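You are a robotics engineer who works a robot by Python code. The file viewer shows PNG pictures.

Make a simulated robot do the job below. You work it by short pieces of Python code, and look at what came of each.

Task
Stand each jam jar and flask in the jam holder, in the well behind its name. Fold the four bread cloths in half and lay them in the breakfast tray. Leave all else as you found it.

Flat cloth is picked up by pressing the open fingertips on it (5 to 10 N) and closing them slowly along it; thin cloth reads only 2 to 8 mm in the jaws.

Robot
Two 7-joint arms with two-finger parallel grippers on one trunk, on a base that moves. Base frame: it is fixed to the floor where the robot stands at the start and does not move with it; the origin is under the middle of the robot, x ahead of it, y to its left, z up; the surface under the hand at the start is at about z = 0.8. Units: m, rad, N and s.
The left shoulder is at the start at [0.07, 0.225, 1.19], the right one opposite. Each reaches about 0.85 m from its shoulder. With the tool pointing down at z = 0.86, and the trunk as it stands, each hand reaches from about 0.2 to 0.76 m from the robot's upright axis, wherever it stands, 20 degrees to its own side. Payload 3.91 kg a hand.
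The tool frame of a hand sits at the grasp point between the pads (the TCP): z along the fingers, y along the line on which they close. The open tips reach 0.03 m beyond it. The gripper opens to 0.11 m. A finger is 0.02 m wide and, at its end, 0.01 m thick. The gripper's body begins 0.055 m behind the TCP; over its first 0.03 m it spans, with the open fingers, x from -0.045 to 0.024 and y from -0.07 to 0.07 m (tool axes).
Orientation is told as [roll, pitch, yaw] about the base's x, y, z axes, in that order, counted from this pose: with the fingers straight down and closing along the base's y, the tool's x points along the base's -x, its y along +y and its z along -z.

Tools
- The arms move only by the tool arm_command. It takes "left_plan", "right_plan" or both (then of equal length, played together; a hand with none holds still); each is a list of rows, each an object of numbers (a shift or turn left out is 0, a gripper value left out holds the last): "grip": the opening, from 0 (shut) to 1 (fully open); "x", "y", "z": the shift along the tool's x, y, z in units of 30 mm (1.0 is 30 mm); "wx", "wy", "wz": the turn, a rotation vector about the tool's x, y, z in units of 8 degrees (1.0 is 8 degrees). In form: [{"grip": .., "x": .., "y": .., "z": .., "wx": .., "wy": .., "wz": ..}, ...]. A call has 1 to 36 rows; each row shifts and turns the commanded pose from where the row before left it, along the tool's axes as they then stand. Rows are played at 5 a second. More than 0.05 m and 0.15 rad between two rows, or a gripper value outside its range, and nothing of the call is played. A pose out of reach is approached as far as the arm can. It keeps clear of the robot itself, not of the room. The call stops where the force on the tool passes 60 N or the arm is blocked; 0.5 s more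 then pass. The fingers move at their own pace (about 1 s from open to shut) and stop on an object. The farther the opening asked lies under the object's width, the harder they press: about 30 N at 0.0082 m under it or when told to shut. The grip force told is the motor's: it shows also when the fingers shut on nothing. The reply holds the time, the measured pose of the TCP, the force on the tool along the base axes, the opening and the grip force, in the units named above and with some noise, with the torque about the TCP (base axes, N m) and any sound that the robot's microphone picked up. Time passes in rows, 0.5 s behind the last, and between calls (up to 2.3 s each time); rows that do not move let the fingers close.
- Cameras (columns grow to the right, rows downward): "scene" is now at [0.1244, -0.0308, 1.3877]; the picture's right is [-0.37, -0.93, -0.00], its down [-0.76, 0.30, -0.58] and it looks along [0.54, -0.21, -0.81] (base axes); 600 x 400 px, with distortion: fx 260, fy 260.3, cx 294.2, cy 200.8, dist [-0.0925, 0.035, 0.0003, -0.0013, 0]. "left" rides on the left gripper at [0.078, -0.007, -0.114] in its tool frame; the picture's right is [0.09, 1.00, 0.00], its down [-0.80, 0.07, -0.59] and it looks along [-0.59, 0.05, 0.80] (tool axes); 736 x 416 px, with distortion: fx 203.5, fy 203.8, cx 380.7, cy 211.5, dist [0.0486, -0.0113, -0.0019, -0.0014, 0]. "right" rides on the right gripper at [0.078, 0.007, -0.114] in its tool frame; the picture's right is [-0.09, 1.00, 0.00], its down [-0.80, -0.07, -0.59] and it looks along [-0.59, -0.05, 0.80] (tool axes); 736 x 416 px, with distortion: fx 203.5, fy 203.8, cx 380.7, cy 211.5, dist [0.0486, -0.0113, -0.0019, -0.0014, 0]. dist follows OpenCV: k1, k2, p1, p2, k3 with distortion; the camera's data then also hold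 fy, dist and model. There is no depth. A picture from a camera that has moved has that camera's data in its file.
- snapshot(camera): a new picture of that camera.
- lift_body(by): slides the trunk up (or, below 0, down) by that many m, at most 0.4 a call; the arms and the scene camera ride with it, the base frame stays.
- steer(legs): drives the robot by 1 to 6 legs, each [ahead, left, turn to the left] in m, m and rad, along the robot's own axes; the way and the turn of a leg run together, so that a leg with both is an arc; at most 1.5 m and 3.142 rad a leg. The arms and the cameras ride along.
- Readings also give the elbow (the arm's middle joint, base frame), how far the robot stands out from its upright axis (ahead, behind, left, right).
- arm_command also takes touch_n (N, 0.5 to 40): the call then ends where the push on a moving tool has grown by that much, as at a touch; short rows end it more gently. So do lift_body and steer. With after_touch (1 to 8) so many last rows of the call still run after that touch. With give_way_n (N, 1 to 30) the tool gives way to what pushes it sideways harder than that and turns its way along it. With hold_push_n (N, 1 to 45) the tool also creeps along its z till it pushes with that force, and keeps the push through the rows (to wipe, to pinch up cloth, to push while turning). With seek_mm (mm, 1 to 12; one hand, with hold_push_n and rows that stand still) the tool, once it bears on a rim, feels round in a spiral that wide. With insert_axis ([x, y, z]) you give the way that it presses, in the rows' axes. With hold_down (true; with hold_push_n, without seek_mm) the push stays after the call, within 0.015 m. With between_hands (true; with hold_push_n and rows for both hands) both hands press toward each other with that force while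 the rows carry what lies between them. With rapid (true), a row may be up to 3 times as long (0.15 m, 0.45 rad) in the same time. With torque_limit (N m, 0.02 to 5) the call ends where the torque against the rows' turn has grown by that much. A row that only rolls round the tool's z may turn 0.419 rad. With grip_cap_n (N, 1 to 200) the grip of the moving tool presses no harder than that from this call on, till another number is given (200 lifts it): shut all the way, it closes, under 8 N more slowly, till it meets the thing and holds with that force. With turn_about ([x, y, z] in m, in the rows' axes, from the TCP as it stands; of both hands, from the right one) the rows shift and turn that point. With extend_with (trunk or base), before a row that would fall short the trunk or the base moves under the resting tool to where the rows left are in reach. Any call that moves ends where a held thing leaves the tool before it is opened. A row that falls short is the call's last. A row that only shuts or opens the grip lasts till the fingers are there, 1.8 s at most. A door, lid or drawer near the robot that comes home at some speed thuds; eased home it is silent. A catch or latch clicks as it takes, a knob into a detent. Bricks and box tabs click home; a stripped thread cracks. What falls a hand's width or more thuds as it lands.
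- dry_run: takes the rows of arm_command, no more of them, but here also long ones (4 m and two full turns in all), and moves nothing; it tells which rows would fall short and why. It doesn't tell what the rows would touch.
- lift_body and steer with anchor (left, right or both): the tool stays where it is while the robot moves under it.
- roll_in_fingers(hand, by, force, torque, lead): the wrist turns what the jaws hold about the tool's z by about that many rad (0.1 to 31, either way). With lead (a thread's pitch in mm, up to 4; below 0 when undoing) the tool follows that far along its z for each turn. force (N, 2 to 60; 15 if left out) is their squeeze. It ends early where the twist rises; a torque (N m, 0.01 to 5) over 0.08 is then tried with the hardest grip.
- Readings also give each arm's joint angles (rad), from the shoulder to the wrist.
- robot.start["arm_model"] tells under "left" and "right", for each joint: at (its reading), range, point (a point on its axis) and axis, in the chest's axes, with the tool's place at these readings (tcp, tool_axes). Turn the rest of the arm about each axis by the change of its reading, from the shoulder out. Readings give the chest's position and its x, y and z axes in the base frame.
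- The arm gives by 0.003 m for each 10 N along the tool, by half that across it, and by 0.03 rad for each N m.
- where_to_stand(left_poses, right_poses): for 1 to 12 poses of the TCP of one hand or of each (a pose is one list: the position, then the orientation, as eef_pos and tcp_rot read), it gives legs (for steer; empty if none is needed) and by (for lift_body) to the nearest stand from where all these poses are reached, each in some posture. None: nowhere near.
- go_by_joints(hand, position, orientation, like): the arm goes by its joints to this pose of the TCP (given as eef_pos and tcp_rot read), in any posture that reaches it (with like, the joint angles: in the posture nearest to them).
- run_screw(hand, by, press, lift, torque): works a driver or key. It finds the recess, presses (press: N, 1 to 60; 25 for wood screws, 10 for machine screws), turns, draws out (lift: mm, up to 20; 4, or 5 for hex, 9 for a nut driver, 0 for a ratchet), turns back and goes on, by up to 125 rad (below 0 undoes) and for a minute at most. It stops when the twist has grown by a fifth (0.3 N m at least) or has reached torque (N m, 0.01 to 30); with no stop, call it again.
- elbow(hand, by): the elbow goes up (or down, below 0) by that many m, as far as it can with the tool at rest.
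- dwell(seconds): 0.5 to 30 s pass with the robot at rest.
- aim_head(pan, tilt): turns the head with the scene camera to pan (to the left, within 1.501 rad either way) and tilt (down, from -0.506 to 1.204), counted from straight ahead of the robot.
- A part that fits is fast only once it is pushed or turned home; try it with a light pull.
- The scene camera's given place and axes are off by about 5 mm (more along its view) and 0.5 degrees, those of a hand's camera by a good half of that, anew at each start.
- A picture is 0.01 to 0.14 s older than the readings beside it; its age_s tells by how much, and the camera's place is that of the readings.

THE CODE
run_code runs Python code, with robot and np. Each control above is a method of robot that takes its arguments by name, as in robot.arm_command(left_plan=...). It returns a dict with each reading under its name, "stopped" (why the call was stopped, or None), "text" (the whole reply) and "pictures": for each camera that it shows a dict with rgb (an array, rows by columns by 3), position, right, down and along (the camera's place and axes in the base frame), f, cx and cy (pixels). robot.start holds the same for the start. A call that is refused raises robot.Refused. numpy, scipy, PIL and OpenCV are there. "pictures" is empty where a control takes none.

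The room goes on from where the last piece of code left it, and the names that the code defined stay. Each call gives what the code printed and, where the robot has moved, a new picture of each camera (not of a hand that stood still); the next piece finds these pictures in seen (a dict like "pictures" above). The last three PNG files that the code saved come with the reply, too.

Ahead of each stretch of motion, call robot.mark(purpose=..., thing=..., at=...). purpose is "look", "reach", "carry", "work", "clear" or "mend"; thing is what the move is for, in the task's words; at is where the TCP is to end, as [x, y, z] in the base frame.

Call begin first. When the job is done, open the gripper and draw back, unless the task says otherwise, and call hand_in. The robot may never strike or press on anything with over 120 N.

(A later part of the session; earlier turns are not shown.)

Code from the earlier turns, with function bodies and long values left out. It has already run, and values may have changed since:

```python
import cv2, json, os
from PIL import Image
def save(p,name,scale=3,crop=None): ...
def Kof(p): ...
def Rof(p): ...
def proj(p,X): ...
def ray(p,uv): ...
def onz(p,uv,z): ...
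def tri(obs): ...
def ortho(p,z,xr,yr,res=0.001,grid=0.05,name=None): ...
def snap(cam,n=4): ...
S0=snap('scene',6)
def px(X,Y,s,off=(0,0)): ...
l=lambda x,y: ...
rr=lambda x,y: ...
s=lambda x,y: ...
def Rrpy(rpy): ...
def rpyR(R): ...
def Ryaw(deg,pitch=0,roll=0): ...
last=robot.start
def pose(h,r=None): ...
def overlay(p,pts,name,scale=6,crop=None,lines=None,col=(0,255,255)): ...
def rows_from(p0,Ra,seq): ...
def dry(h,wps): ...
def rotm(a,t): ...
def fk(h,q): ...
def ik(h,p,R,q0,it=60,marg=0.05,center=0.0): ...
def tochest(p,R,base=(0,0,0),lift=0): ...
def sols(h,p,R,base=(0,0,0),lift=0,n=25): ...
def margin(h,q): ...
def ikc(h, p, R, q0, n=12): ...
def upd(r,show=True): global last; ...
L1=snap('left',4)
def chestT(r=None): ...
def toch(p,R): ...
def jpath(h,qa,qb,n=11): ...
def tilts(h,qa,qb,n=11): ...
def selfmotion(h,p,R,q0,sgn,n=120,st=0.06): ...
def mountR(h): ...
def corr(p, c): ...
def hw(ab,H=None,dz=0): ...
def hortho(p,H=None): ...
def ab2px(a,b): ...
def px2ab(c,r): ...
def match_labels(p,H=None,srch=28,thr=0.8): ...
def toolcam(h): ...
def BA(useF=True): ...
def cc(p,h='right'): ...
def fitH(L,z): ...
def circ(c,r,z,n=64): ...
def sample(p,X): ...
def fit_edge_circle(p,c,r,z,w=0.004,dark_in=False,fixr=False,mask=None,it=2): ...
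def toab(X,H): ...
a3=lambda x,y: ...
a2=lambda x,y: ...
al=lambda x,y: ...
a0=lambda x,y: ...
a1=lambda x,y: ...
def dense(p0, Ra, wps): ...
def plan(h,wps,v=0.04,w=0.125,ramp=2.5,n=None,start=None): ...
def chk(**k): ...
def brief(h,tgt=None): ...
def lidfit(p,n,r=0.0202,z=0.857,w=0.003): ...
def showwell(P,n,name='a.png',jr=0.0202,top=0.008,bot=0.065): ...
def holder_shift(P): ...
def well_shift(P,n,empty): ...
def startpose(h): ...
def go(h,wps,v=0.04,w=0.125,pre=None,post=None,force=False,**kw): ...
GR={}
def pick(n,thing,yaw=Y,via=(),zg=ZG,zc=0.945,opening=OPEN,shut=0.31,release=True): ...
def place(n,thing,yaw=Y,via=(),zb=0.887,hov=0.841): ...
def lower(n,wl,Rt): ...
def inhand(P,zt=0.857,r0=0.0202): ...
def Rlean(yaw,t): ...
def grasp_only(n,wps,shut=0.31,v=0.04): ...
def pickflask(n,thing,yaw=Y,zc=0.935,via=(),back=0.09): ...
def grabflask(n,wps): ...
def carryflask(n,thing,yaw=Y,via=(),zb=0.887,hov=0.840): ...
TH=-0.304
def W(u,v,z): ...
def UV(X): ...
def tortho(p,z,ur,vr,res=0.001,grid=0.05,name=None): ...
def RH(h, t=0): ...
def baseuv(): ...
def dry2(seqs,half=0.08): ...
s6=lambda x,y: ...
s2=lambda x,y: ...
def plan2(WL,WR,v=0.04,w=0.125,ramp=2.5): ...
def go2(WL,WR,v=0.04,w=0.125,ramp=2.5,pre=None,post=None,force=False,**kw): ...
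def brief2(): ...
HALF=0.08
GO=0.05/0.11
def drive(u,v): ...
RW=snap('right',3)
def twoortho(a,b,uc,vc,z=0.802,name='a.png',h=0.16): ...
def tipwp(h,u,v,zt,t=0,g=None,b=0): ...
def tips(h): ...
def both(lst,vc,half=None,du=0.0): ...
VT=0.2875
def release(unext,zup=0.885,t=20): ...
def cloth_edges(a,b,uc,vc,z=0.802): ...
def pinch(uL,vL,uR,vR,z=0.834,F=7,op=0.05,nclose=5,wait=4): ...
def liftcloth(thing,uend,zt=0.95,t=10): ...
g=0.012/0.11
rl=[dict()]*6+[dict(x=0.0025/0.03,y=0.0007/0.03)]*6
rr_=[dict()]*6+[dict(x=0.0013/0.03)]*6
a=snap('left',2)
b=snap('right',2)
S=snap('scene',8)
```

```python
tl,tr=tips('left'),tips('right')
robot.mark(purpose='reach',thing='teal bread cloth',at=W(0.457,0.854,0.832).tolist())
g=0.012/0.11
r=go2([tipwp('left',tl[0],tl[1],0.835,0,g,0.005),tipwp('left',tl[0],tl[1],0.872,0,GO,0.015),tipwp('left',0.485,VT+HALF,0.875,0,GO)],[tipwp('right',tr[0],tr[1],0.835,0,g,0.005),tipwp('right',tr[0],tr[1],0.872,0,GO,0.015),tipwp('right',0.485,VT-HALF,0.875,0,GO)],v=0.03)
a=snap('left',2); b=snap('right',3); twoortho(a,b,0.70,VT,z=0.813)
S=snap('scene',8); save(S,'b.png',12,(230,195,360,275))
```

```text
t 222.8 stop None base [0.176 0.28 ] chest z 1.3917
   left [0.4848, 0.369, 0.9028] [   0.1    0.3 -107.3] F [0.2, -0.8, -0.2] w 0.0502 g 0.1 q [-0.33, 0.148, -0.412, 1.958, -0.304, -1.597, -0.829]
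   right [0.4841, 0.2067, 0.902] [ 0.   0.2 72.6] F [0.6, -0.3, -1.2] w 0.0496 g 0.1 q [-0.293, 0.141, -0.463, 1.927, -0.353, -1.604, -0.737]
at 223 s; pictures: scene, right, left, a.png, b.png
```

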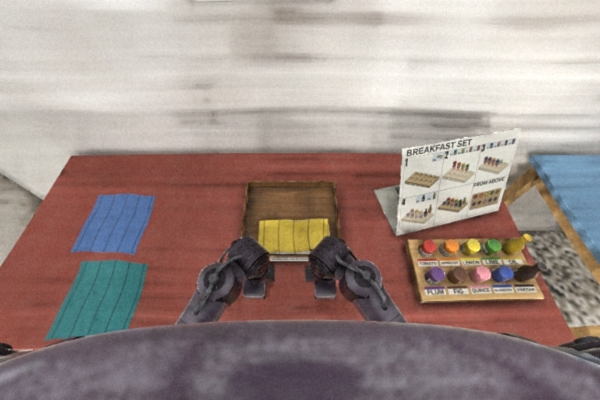

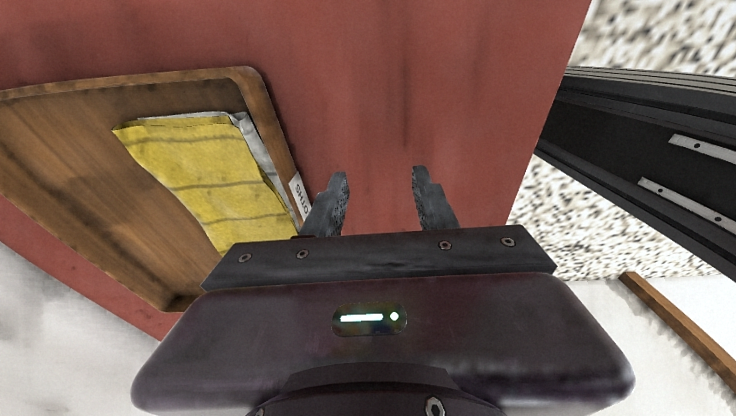

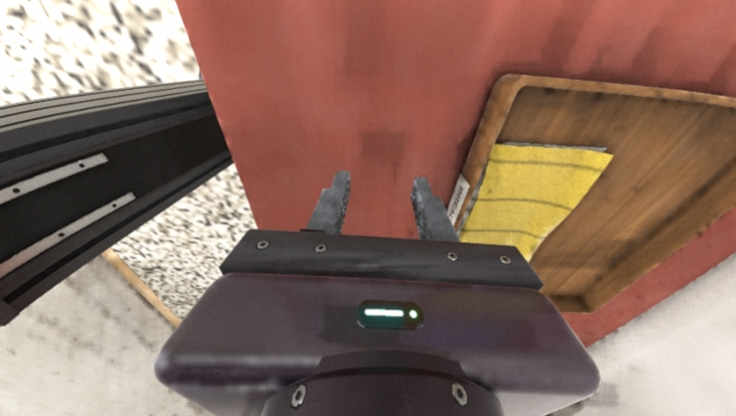

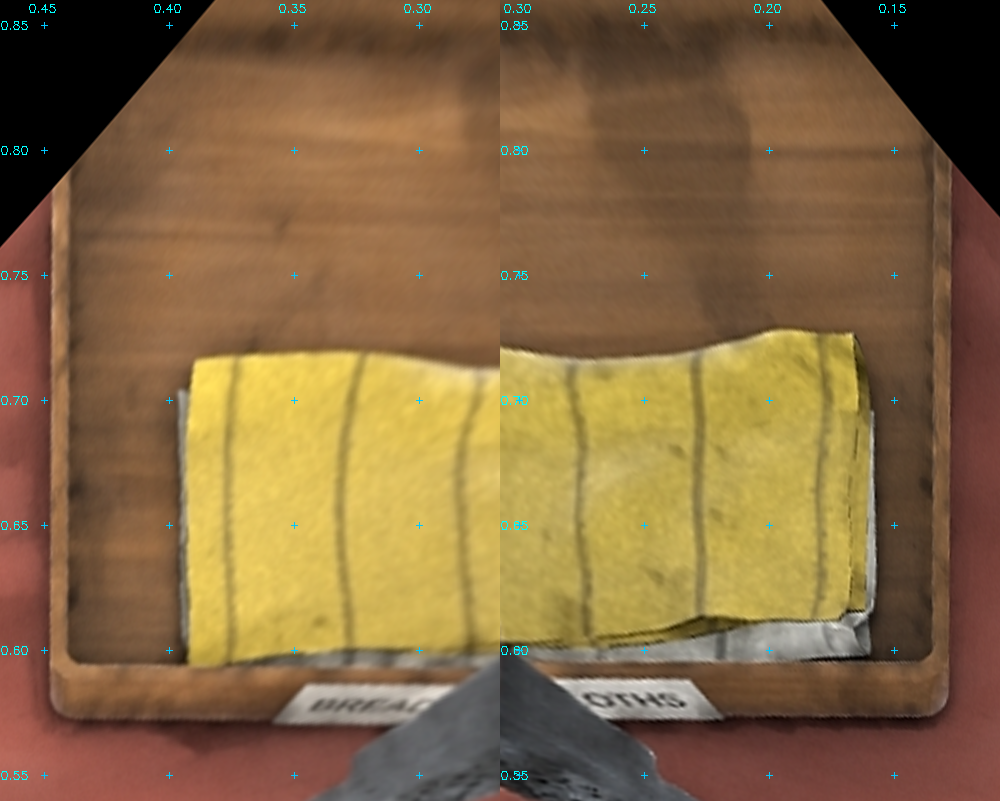

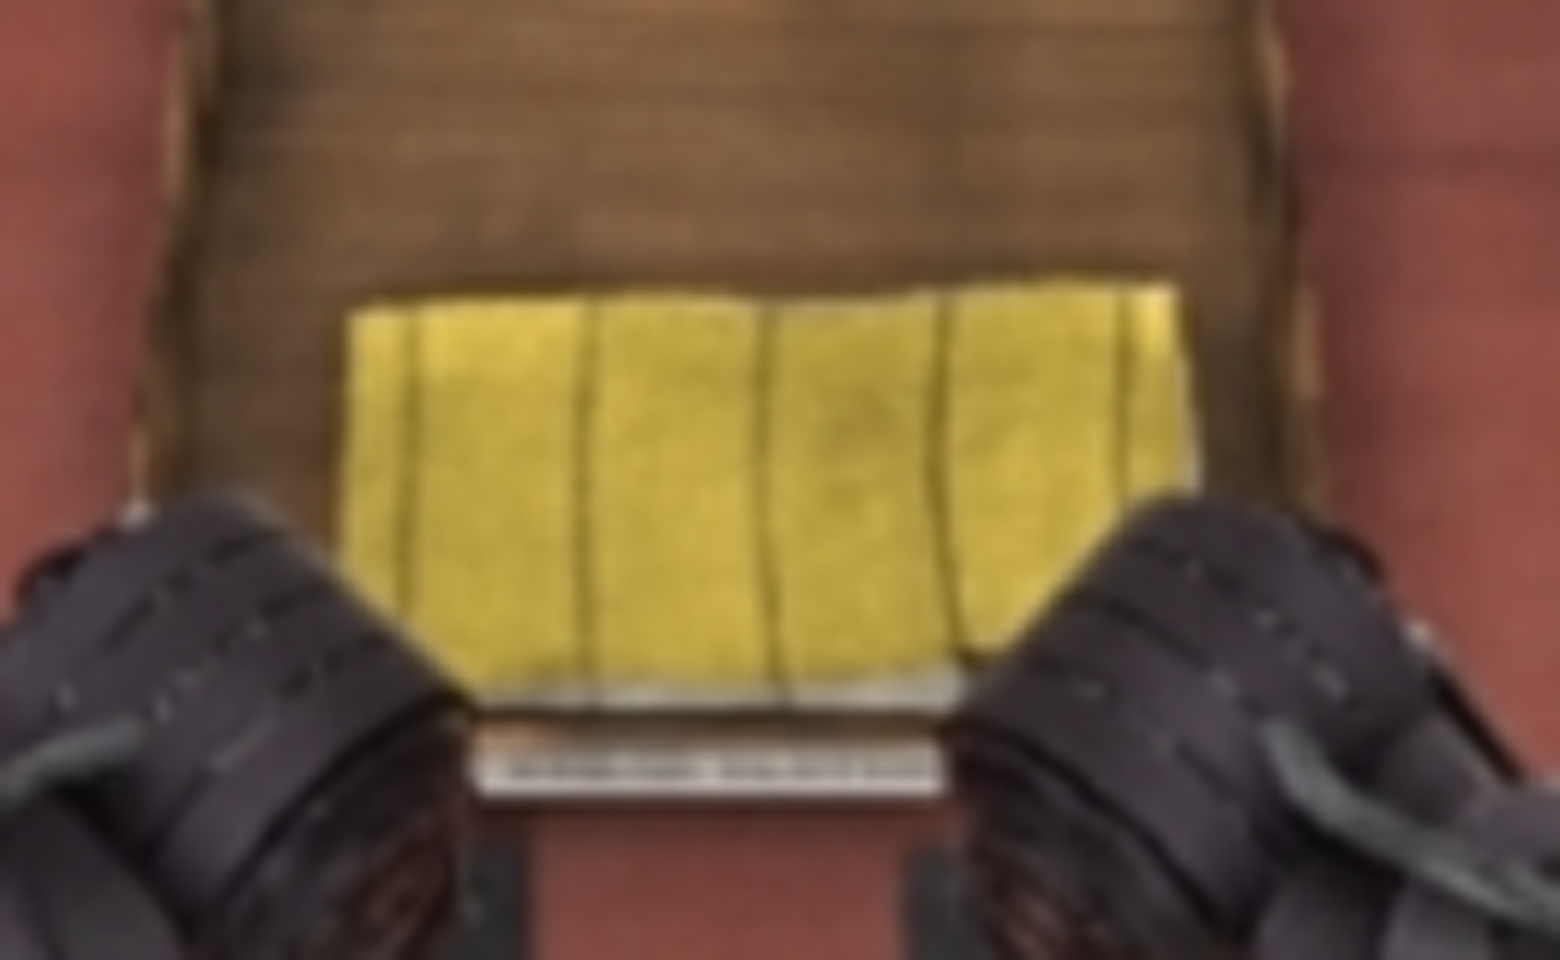

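```python
print(UV(onz(S0,[px(183,995,3),px(175,1025,3)],0.0)))
print(UV(onz(cc(RW),[(638,251),(652,246)],0.0)),UV(onz(cc(b),[(620,276),(634,272)],0.0)))
X,e=tri([(S0,px(183,995,3)),(cc(RW),(652,246)),(cc(b),(634,272))]); print(UV(X),e)
# base outline from the left camera's earlier picture
for zz in (0.1,0.2,0.25): print(zz,onz(cc(L1,'left'),[(313,100),(305,135),(270,161),(235,157),(300,55),(270,20)],zz)[:,:2].T)
print(last['stands out'])
```

```text
[[0.393 1.17  0.   ]
 [0.348 1.162 0.   ]]
[[-1.233  1.657  0.   ]
 [-1.293  1.612  0.   ]] [[-1.243  1.667  0.   ]
 [-1.316  1.623  0.   ]]
[0.22  0.458 0.869] [array([-10.4,   4.8]), array([ 102.3, -141.8]), array([-52.1,  50.6])]
0.1 [[ 0.221  0.249  0.156  0.012  0.122  0.004]
 [ 0.112 -0.044 -0.267 -0.346  0.223  0.253]]
0.2 [[ 0.237  0.261  0.178  0.048  0.148  0.041]
 [ 0.141  0.    -0.201 -0.271  0.24   0.267]]
0.25 [[ 0.244  0.267  0.189  0.066  0.16   0.059]
 [ 0.155  0.022 -0.167 -0.234  0.249  0.274]]
[0.36, 0.26, 0.33, 0.32]
at 223 s; pictures: none, as the robot has not moved
```

```python
off=(tips('left')[1]+tips('right')[1])/2-baseuv()[1]
drive(0.149,0.854-off)
a=snap('left',2); b=snap('right',2); twoortho(a,b,0.456,0.854); E=cloth_edges(a,b,0.456,0.854); print(E)
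```

```text
t 226.3 stop None base [0.149 0.839] chest z 1.3917
   left [0.4588, 0.9297, 0.9027] [   0.     0.1 -107.3] F [-0.9, 0.5, 1.3] w 0.0502 g 0.1 q [-0.333, 0.14, -0.403, 1.957, -0.305, -1.597, -0.84]
   right [0.4578, 0.767, 0.9022] [ 0.   0.2 72.7] F [1.5, -0.1, -0.6] w 0.0496 g 0.1 q [-0.293, 0.141, -0.461, 1.929, -0.353, -1.606, -0.737]
{'left': {0.08: (np.float64(0.3488), np.float64(0.57), np.float64(0.4594)), 0.1: (np.float64(0.3476), np.float64(0.5694), np.float64(0.4585)), 'v': [np.float64(0.9772), np.float64(0.9746), np.float64(0.9691)]}, 'right': {0.08: (np.float64(0.342), np.float64(0.567), np.float64(0.4545)), 0.1: (np.float64(0.339), np.float64(0.5662), np.float64(0.4526)), 'v': [np.float64(0.7501), np.float64(0.7398), np.float64(0.7426)]}}
at 226 s; pictures: scene, right, left, a.png
```

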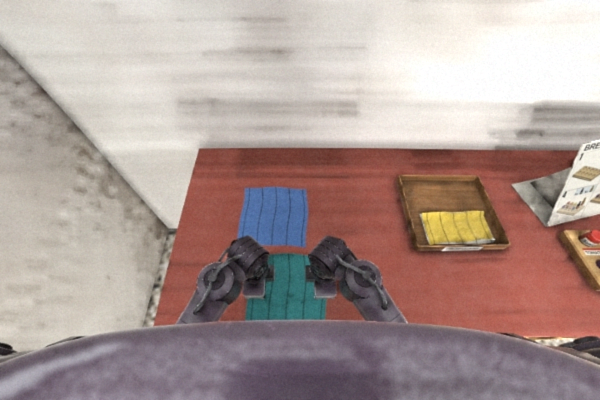

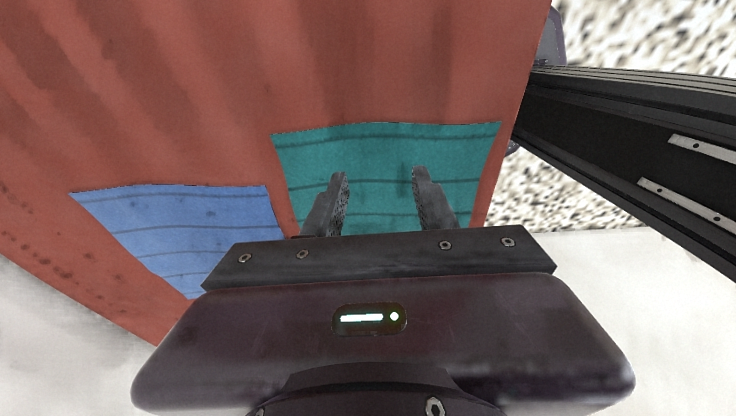

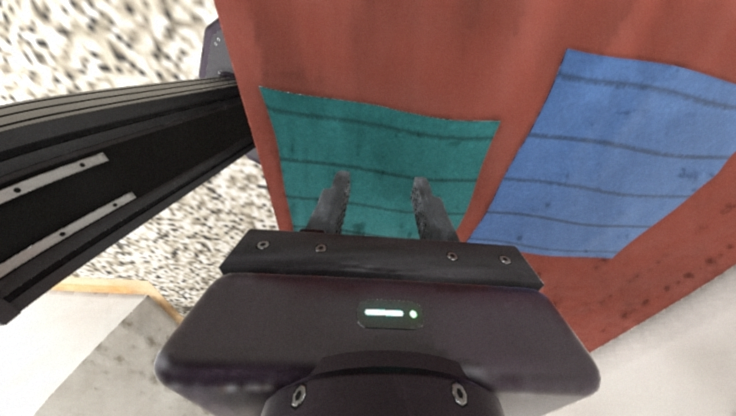

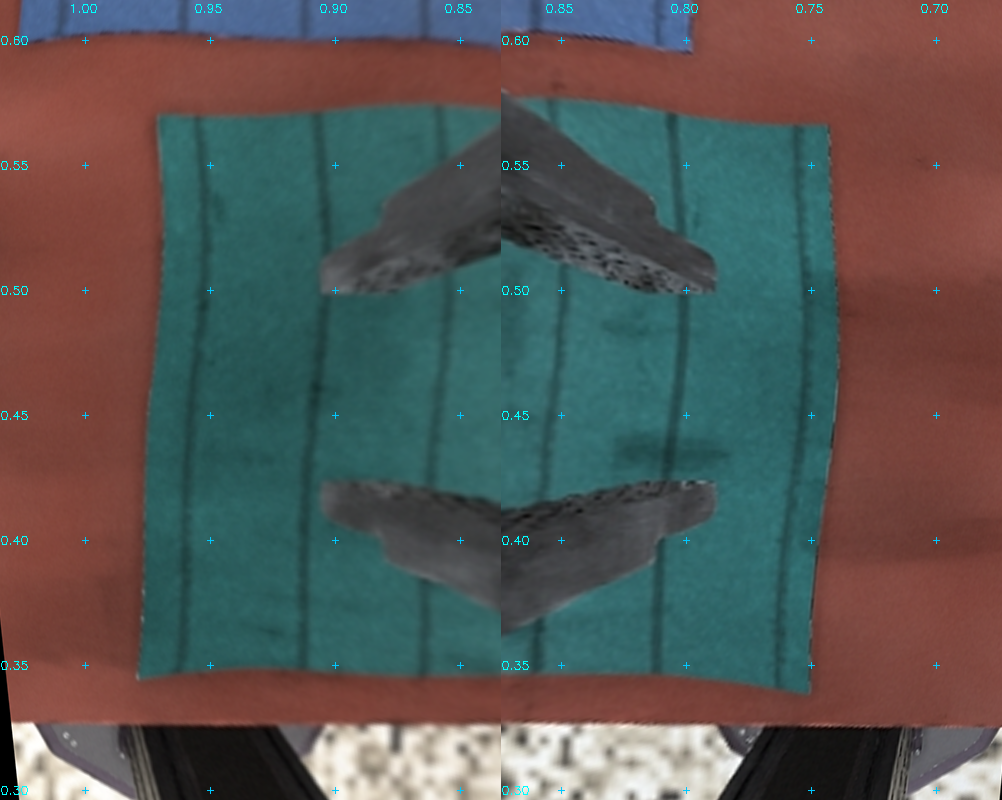

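```python
def pinch(uL,vL,uR,vR,z=0.834,F=6,op=0.05,nclose=6,wait=5):
    WL=[(W(uL,vL,z+0.02),RH('left'),op/0.11,0.015),(W(uL,vL,z),RH('left'),op/0.11)]; WR=[(W(uR,vR,z+0.02),RH('right'),op/0.11,0.015),(W(uR,vR,z),RH('right'),op/0.11)]
    if go2(WL,WR,v=0.03) is None: return None
    rows=[dict(grip=op/0.11)]*wait+[dict(grip=float(g),x=0.00015/0.03) for g in np.linspace(op/0.11,0,nclose+1)[1:]]+[dict(grip=0.0)]*3
    r=upd(robot.arm_command(left_plan=rows,right_plan=rows,hold_push_n=F),False); brief2(); return r
r=pinch(0.4585,0.938,0.453,0.778)
a=snap('left',2); b=snap('right',2); twoortho(a,b,0.456,0.857);
```

```text
t 227.8 stop None base [0.149 0.841] chest z 1.3917
   left [0.4581, 0.9394, 0.8343] [   0.     0.  -107.3] F [-1.0, 0.5, 1.9] w 0.0502 g 0.1 q [-0.288, 0.197, -0.44, 1.754, -0.288, -1.4, -0.81]
   right [0.4527, 0.7792, 0.8338] [ 0.   0.2 72.6] F [1.2, -0.4, 0.9] w 0.0496 g 0.1 q [-0.211, 0.206, -0.581, 1.709, -0.307, -1.414, -0.656]
t 236.8 stop None base [0.148 0.841] chest z 1.3918
   left [0.4582, 0.9391, 0.8315] [   0.2   -0.3 -107.4] F [-0.3, -2.0, 4.7] w 0.0022 g 25.2 q [-0.286, 0.195, -0.436, 1.744, -0.293, -1.388, -0.81]
   right [0.4532, 0.7794, 0.8317] [ 0.   0.  72.8] F [-1.6, 0.1, 7.7] w 0.0066 g 3.1 q [-0.209, 0.202, -0.578, 1.698, -0.312, -1.403, -0.658]
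at 237 s; pictures: scene, right, left, a.png
```

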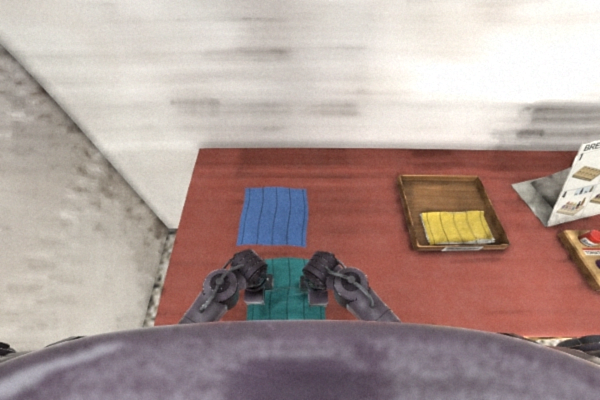

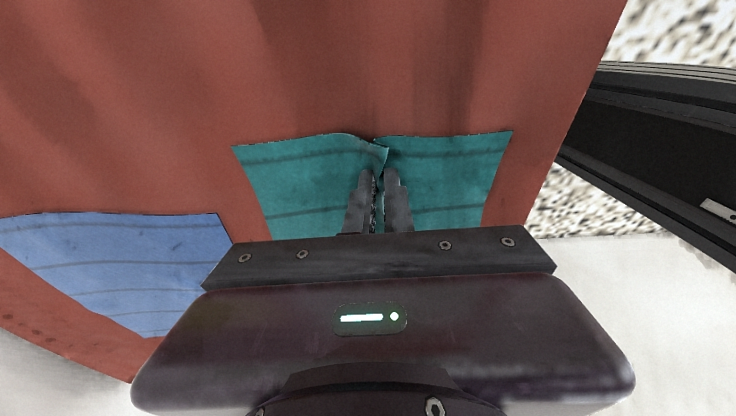

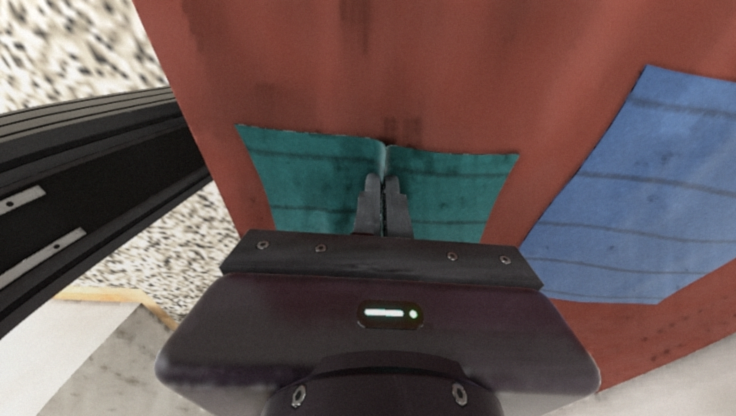

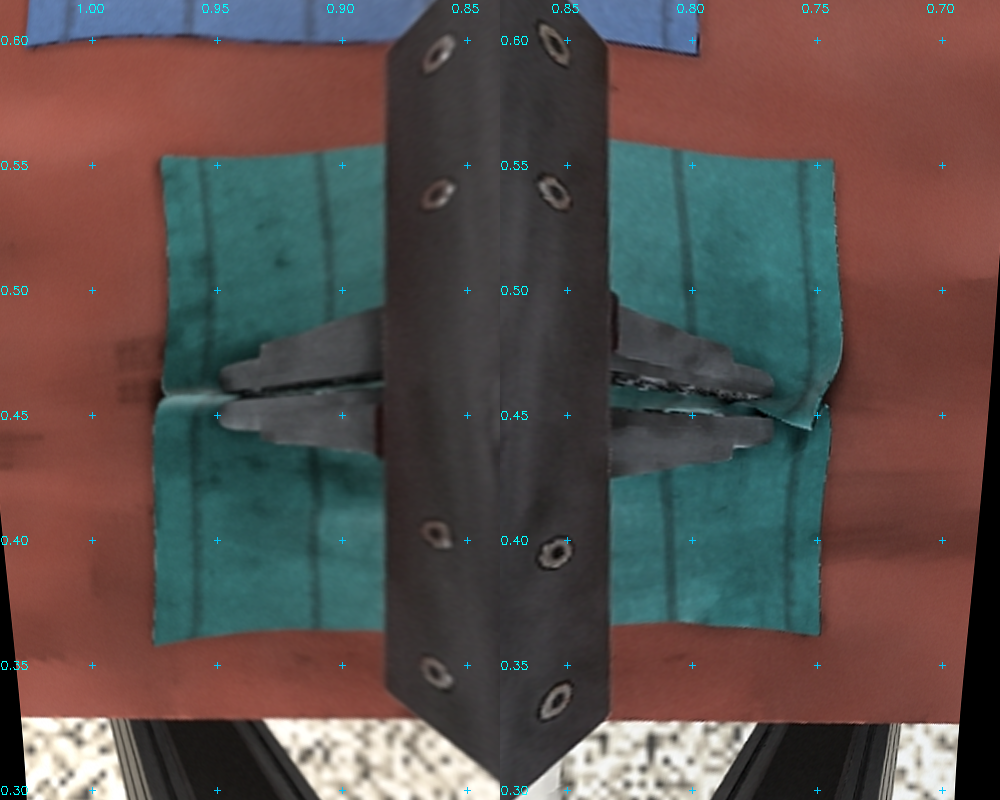

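```python
robot.mark(purpose='mend',thing='teal bread cloth, weak right pinch',at=list(map(float,last['right_eef_pos'])))
r=upd(robot.arm_command(right_plan=[dict(z=-0.0035/0.03),dict(),dict(grip=0.0105/0.11),dict(grip=0.0)]),False); brief2()
a=snap('left',2); b=snap('right',2); twoortho(a,b,0.456,0.857);
```

```text
t 247.3 stop None base [0.149 0.841] chest z 1.3918
   left [0.4582, 0.9391, 0.8315] [   0.1   -0.3 -107.4] F [-0.8, -1.9, 5.3] w 0.0022 g 24.6 q [-0.288, 0.197, -0.436, 1.744, -0.293, -1.388, -0.81]
   right [0.4528, 0.7787, 0.832] [ 0.2 -0.2 72.5] F [0.6, -0.4, 0.9] w 0.0027 g 3.6 q [-0.215, 0.199, -0.569, 1.702, -0.316, -1.407, -0.66]
at 247 s; pictures: scene, right, a.png
```

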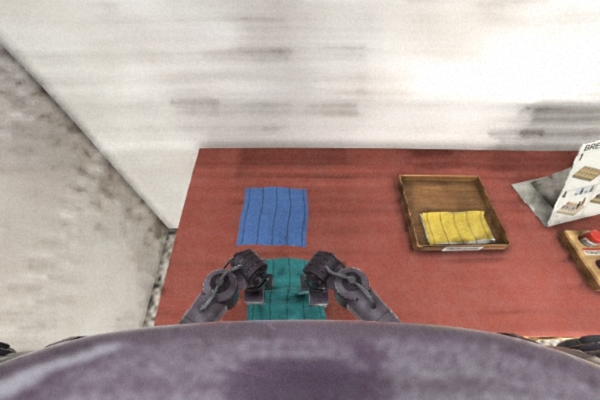

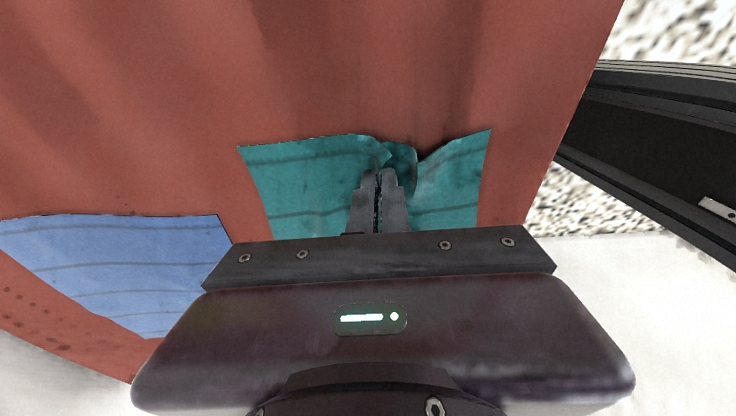

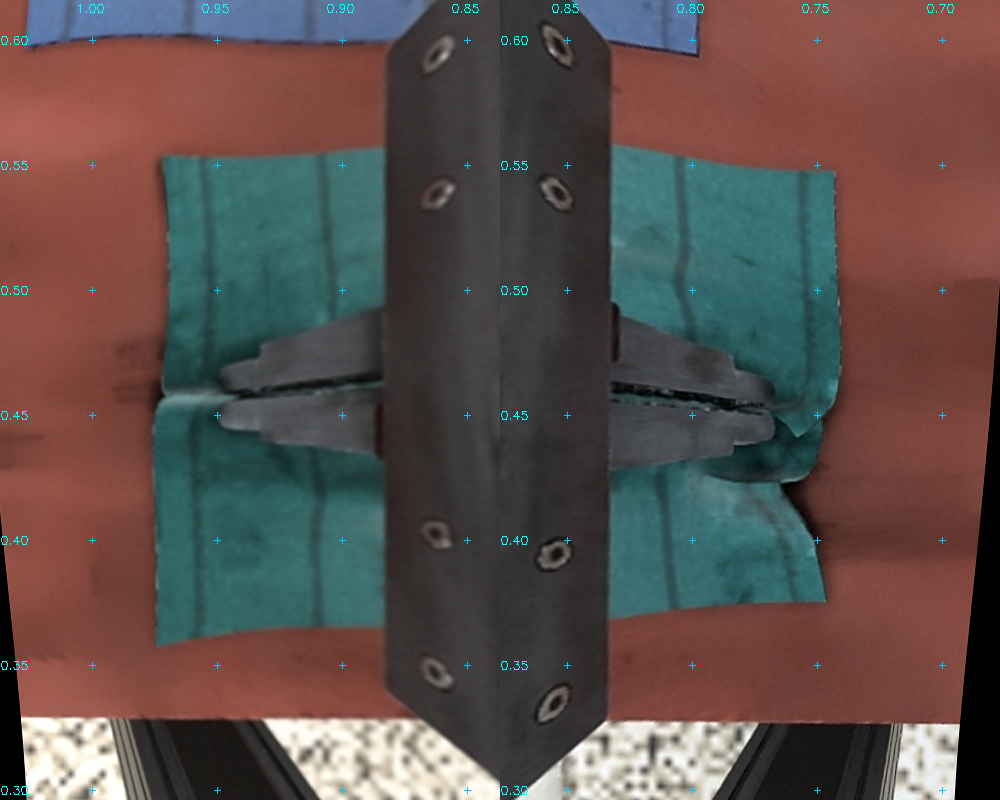

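```python
r=liftcloth('teal bread cloth',0.62,0.953,8)
S=snap('scene',8); save(S,'a.png',10,(230,195,360,285))
```

```text
t 250.4 stop None base [0.151 0.841] chest z 1.3917
   left [0.6155, 0.9396, 0.9811] [   8.1    0.1 -107.5] F [-0.5, 0.0, -0.7] w 0.0022 g 25.4 q [0.051, -0.026, -0.257, 1.789, -0.356, -1.716, -0.969]
   right [0.6155, 0.7791, 0.9834] [-8.1  0.  72.6] F [0.7, 1.6, -1.7] w 0.0026 g 3.0 q [0.096, -0.042, -0.347, 1.742, -0.38, -1.721, -0.846]
at 251 s; pictures: scene, right, left, b.png, a.png
```

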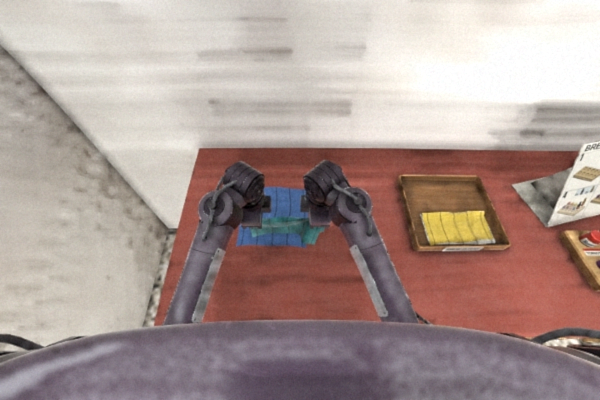

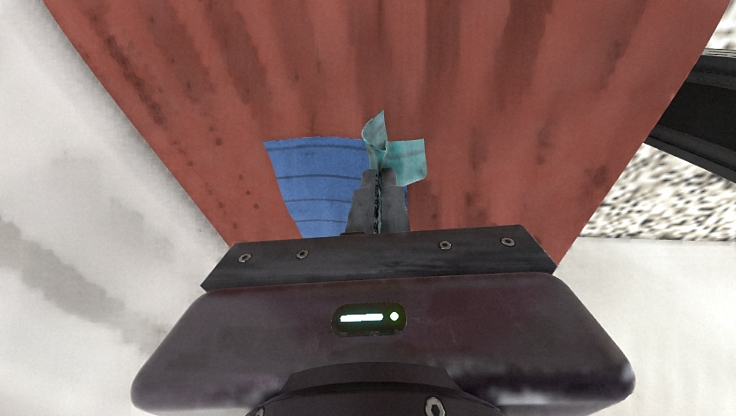

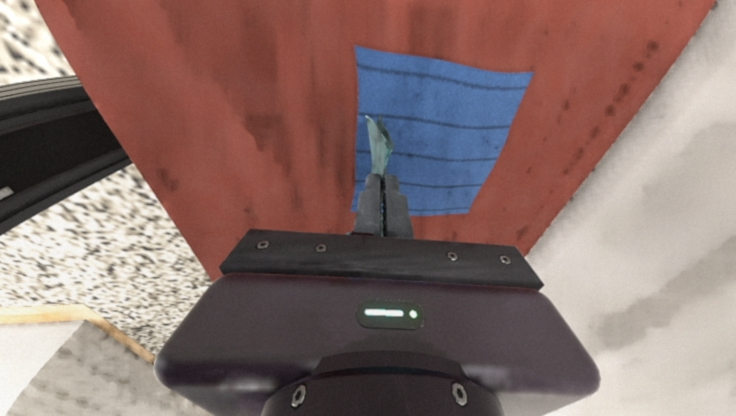

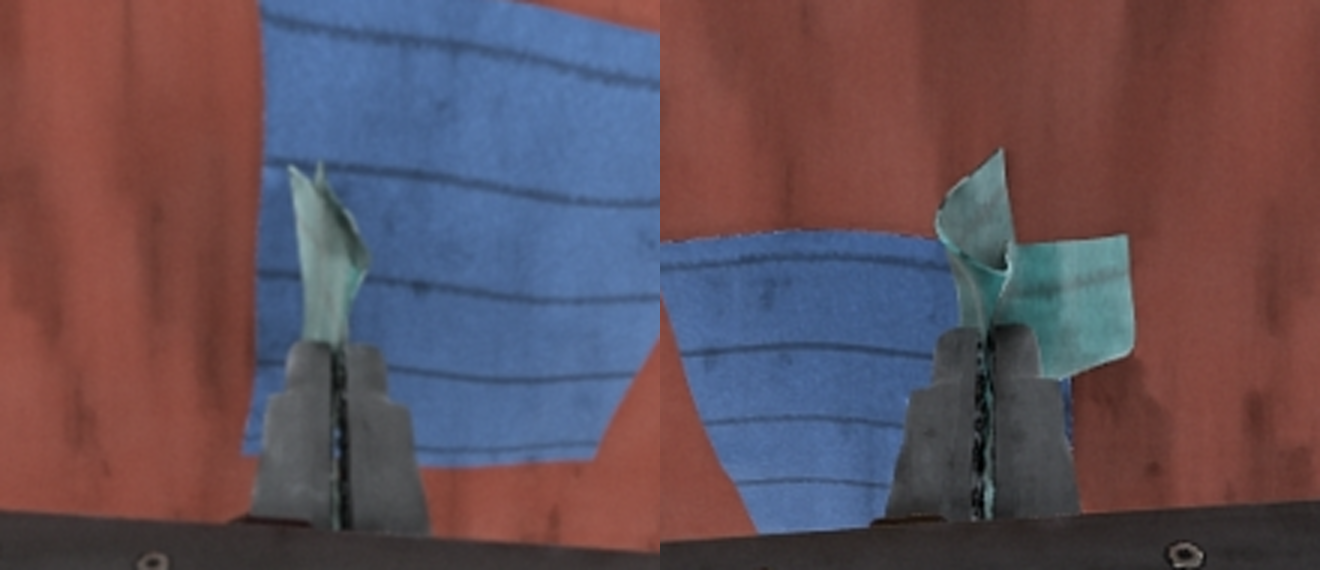

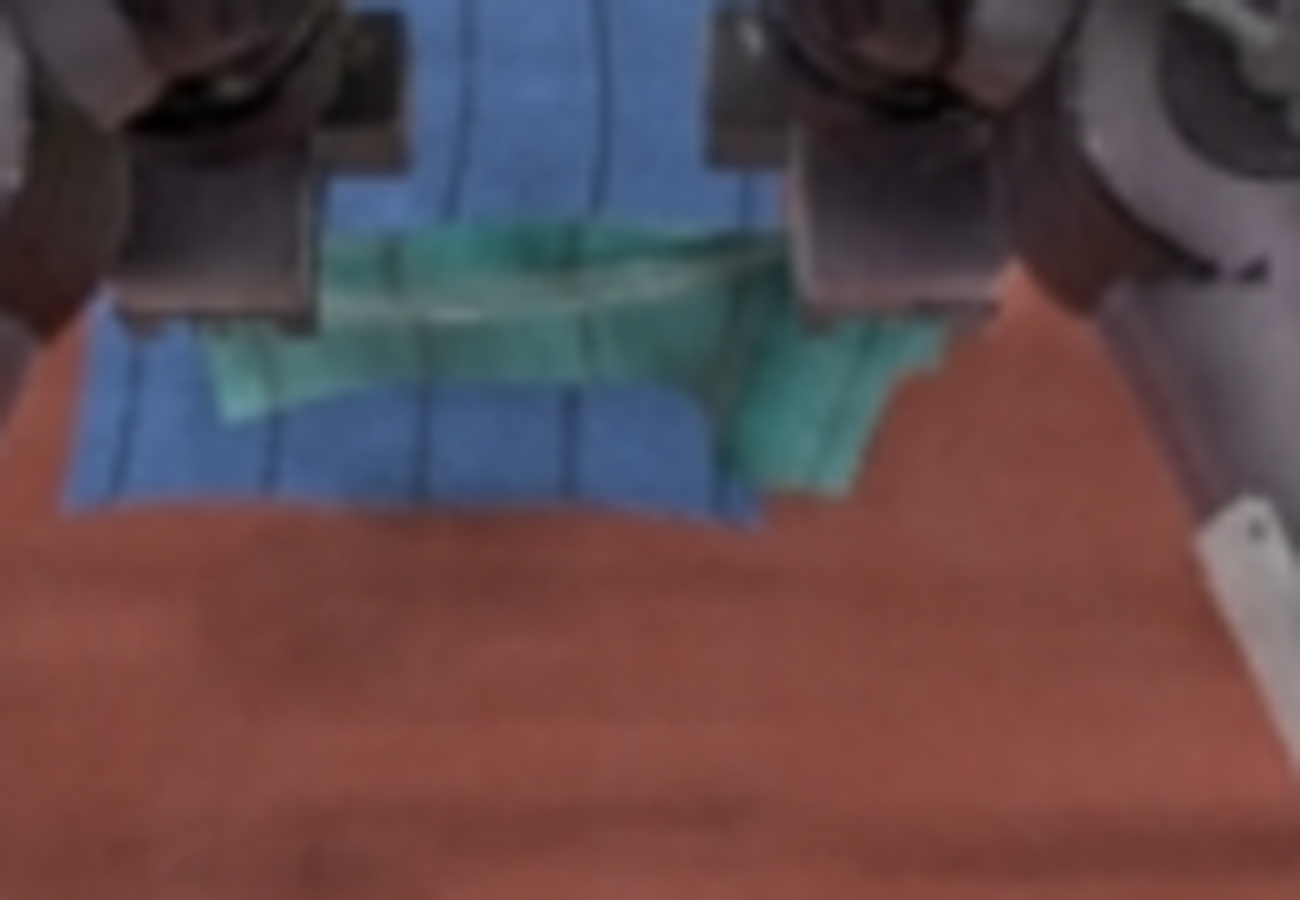

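```python
robot.mark(purpose='carry',thing='teal bread cloth',at=W(0.828,VT,0.852).tolist())
for bu_,lf in ((0.2,0.2),(0.2,0.14),(0.2,0.12),(0.195,0.13)):
    out=[]
    for u,zt,t in ((0.67,0.953,8),(0.725,0.925,6),(0.828,0.822,0),(0.828,0.822,-5),(0.82,0.885,5)):
        p_,R_,_,_=tipwp('right',u,VT-0.08,zt,t); b_=W(bu_,VT,0)
        q,e=ikc('right',*tochest(p_,R_,(b_[0],b_[1],TH),lf),np.array(last['right_joint angles'])); out.append((round(e,3),round(q[1],2),round(q[3],2),round(q[5],2)))
    print(bu_,lf,[tuple(map(float,o)) for o in out])
off=(tips('left')[1]+tips('right')[1])/2-baseuv()[1]; print(off)
drive(0.20,VT-off+0.006)
```

```text
0.2 0.2 [(0.0, 0.03, 1.76, -1.71), (0.0, -0.06, 1.47, -1.63), (0.075, -0.19, 0.36, -1.18), (0.029, -0.19, 0.43, -1.31), (0.0, -0.05, 0.74, -1.31)]
0.2 0.14 [(0.0, 0.03, 1.87, -1.88), (0.0, -0.04, 1.59, -1.79), (0.0, -0.12, 0.51, -1.33), (0.0, -0.21, 0.19, -1.29), (0.0, -0.1, 0.97, -1.54)]
0.2 0.12 [(0.0, 0.01, 1.9, -1.94), (0.0, -0.04, 1.62, -1.85), (0.0, -0.11, 0.59, -1.39), (0.0, -0.17, 0.41, -1.41), (0.0, -0.12, 1.05, -1.61)]
0.195 0.13 [(0.0, 0.02, 1.87, -1.9), (0.0, -0.04, 1.59, -1.81), (0.0, -0.13, 0.51, -1.35), (0.0, -0.21, 0.19, -1.3), (0.0, -0.11, 0.97, -1.56)]
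0.018176344954317858
t 254.6 stop None base [0.199 0.274] chest z 1.3917
   left [0.6645, 0.3703, 0.9809] [   8.     0.  -107.7] F [-1.1, 1.2, 0.2] w 0.0022 g 24.6 q [0.052, -0.026, -0.257, 1.787, -0.356, -1.716, -0.969]
   right [0.6634, 0.2099, 0.9833] [-8.1  0.  72.4] F [0.8, 1.7, -1.2] w 0.0026 g 3.4 q [0.096, -0.042, -0.347, 1.742, -0.38, -1.719, -0.846]
at 255 s; pictures: scene, right, left
```

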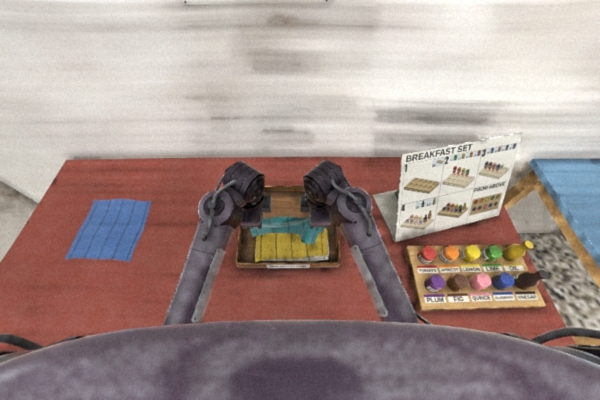

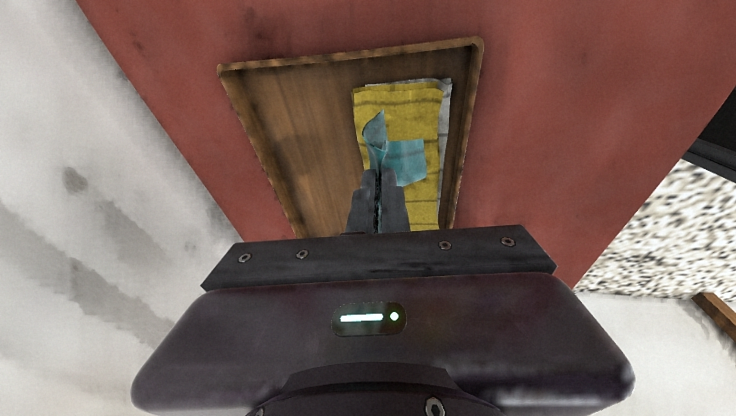

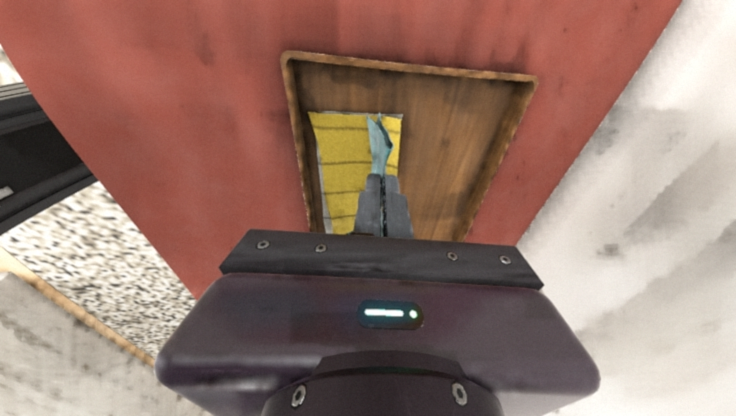

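```python
r=upd(robot.lift_body(by=-0.07,anchor='both'),False); brief2()
tl,tr=tips('left'),tips('right'); GR['half']=(tl[1]-tr[1])/2
r=go2(*both([(0.722,0.945,7,0.0,0.015),(0.730,0.915,6,0.0,0.008),(0.77,0.877,4,0.0,0.02),(0.828,0.822,0,0.0)],VT-0.002),v=0.015,ramp=2)
a=snap('left',2); b=snap('right',2); twoortho(a,b,0.74,VT,z=0.81);
```

```text
t 256.4 stop None base [0.199 0.273] chest z 1.3219
   left [0.6648, 0.3693, 0.9818] [   8.1    0.1 -107.7] F [-0.8, 1.3, 0.5] w 0.0022 g 24.8 q [0.103, -0.112, -0.22, 1.911, -0.356, -1.916, -1.023]
   right [0.6635, 0.2092, 0.9843] [-8.2 -0.1 72.4] F [1.4, 0.5, -0.5] w 0.0026 g 3.4 q [0.138, -0.133, -0.305, 1.864, -0.384, -1.92, -0.899]
t 260.8 stop None base [0.202 0.273] chest z 1.3219
   left [0.8278, 0.3652, 0.8508] [   0.1    0.1 -107.6] F [0.5, 0.2, 1.7] w 0.0022 g 25.1 q [0.73, -0.113, -0.188, 0.7, -0.269, -1.422, -1.089]
   right [0.8285, 0.2049, 0.8507] [-0.2  0.1 72.5] F [-0.9, 0.2, 1.1] w 0.0026 g 3.0 q [0.782, -0.155, -0.232, 0.606, -0.279, -1.384, -1.023]
at 261 s; pictures: scene, right, left, a.png
```

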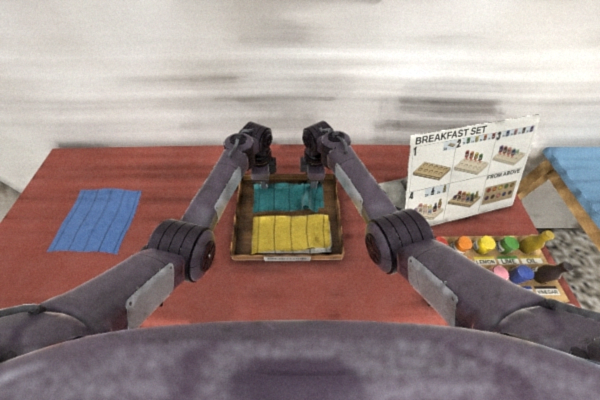

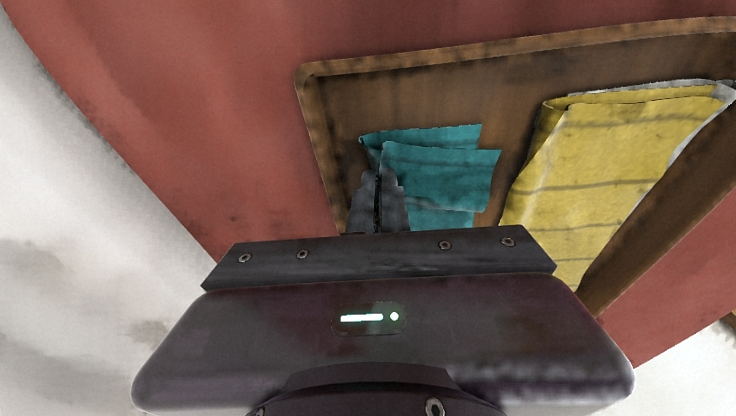

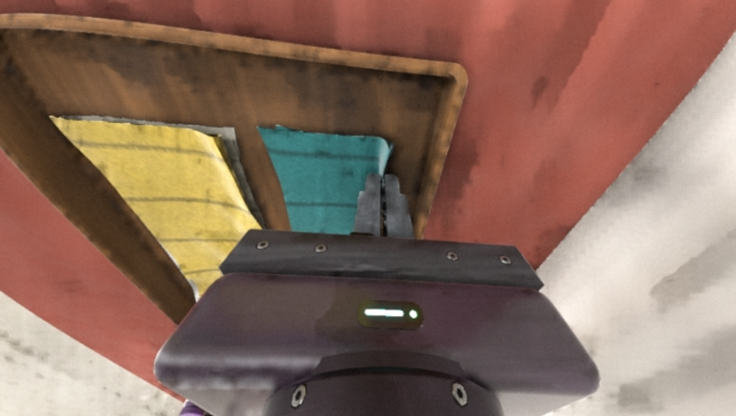

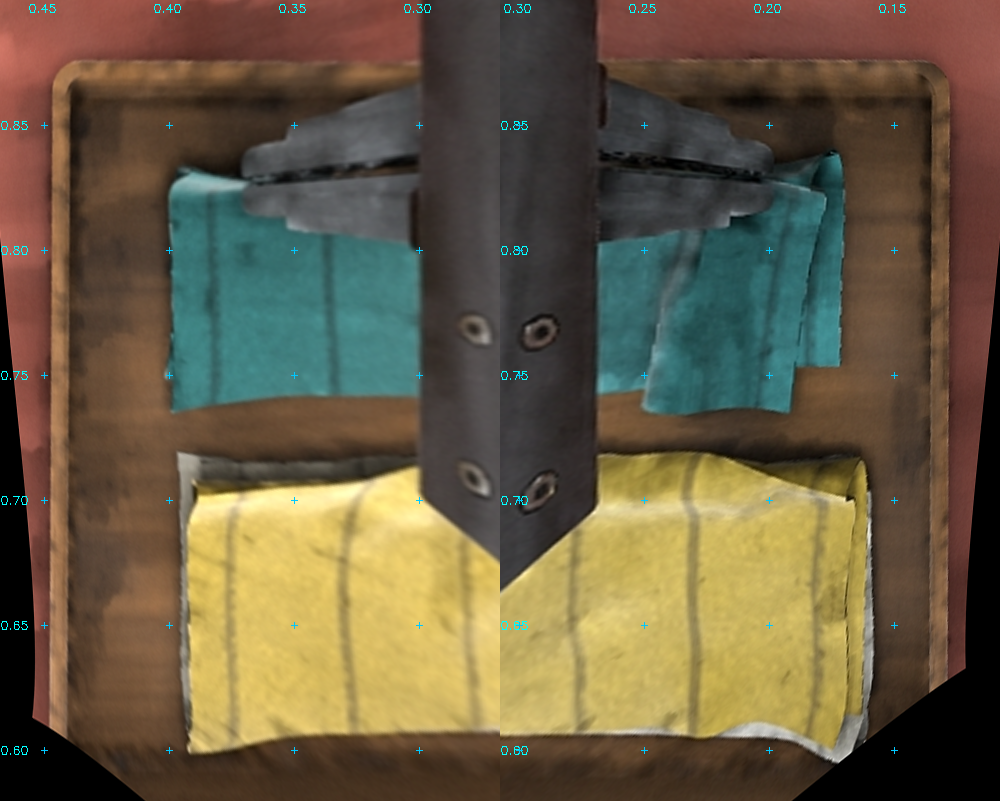

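```python
robot.mark(purpose='work',thing='teal bread cloth, smoothed flat',at=W(0.767,0.19,0.838).tolist())
tl=tips('left'); tr=tips('right'); g1=0.018/0.11; g=0.013/0.11
pre=[dict(grip=g1)]
r=go2([tipwp('left',tl[0]+0.004,tl[1],0.858,2,g1,0.012),tipwp('left',0.767,0.378,0.855,0,g,0.01),tipwp('left',0.767,0.378,0.84,0,g)],[tipwp('right',tr[0]+0.004,tr[1],0.858,2,g1,0.012),tipwp('right',0.767,0.203,0.855,0,g,0.01),tipwp('right',0.767,0.203,0.84,0,g)],v=0.025,pre=(pre,pre))
a=snap('left',2); b=snap('right',2); twoortho(a,b,0.74,VT,z=0.81)
S=snap('scene',8); save(S,'b.png',12,(225,170,355,270))
```

```text
t 263.4 stop None base [0.201 0.273] chest z 1.3219
   left [0.7665, 0.3783, 0.8705] [   0.1    0.  -107.3] F [1.1, 0.5, -0.9] w 0.0133 g 0.1 q [0.442, -0.091, -0.145, 1.183, -0.36, -1.632, -1.037]
   right [0.7657, 0.2027, 0.8705] [ 0.1  0.  72.5] F [-0.7, -0.9, 0.7] w 0.0126 g 0.0 q [0.48, -0.131, -0.213, 1.117, -0.38, -1.614, -0.941]
at 263 s; pictures: scene, right, left, a.png, b.png
```

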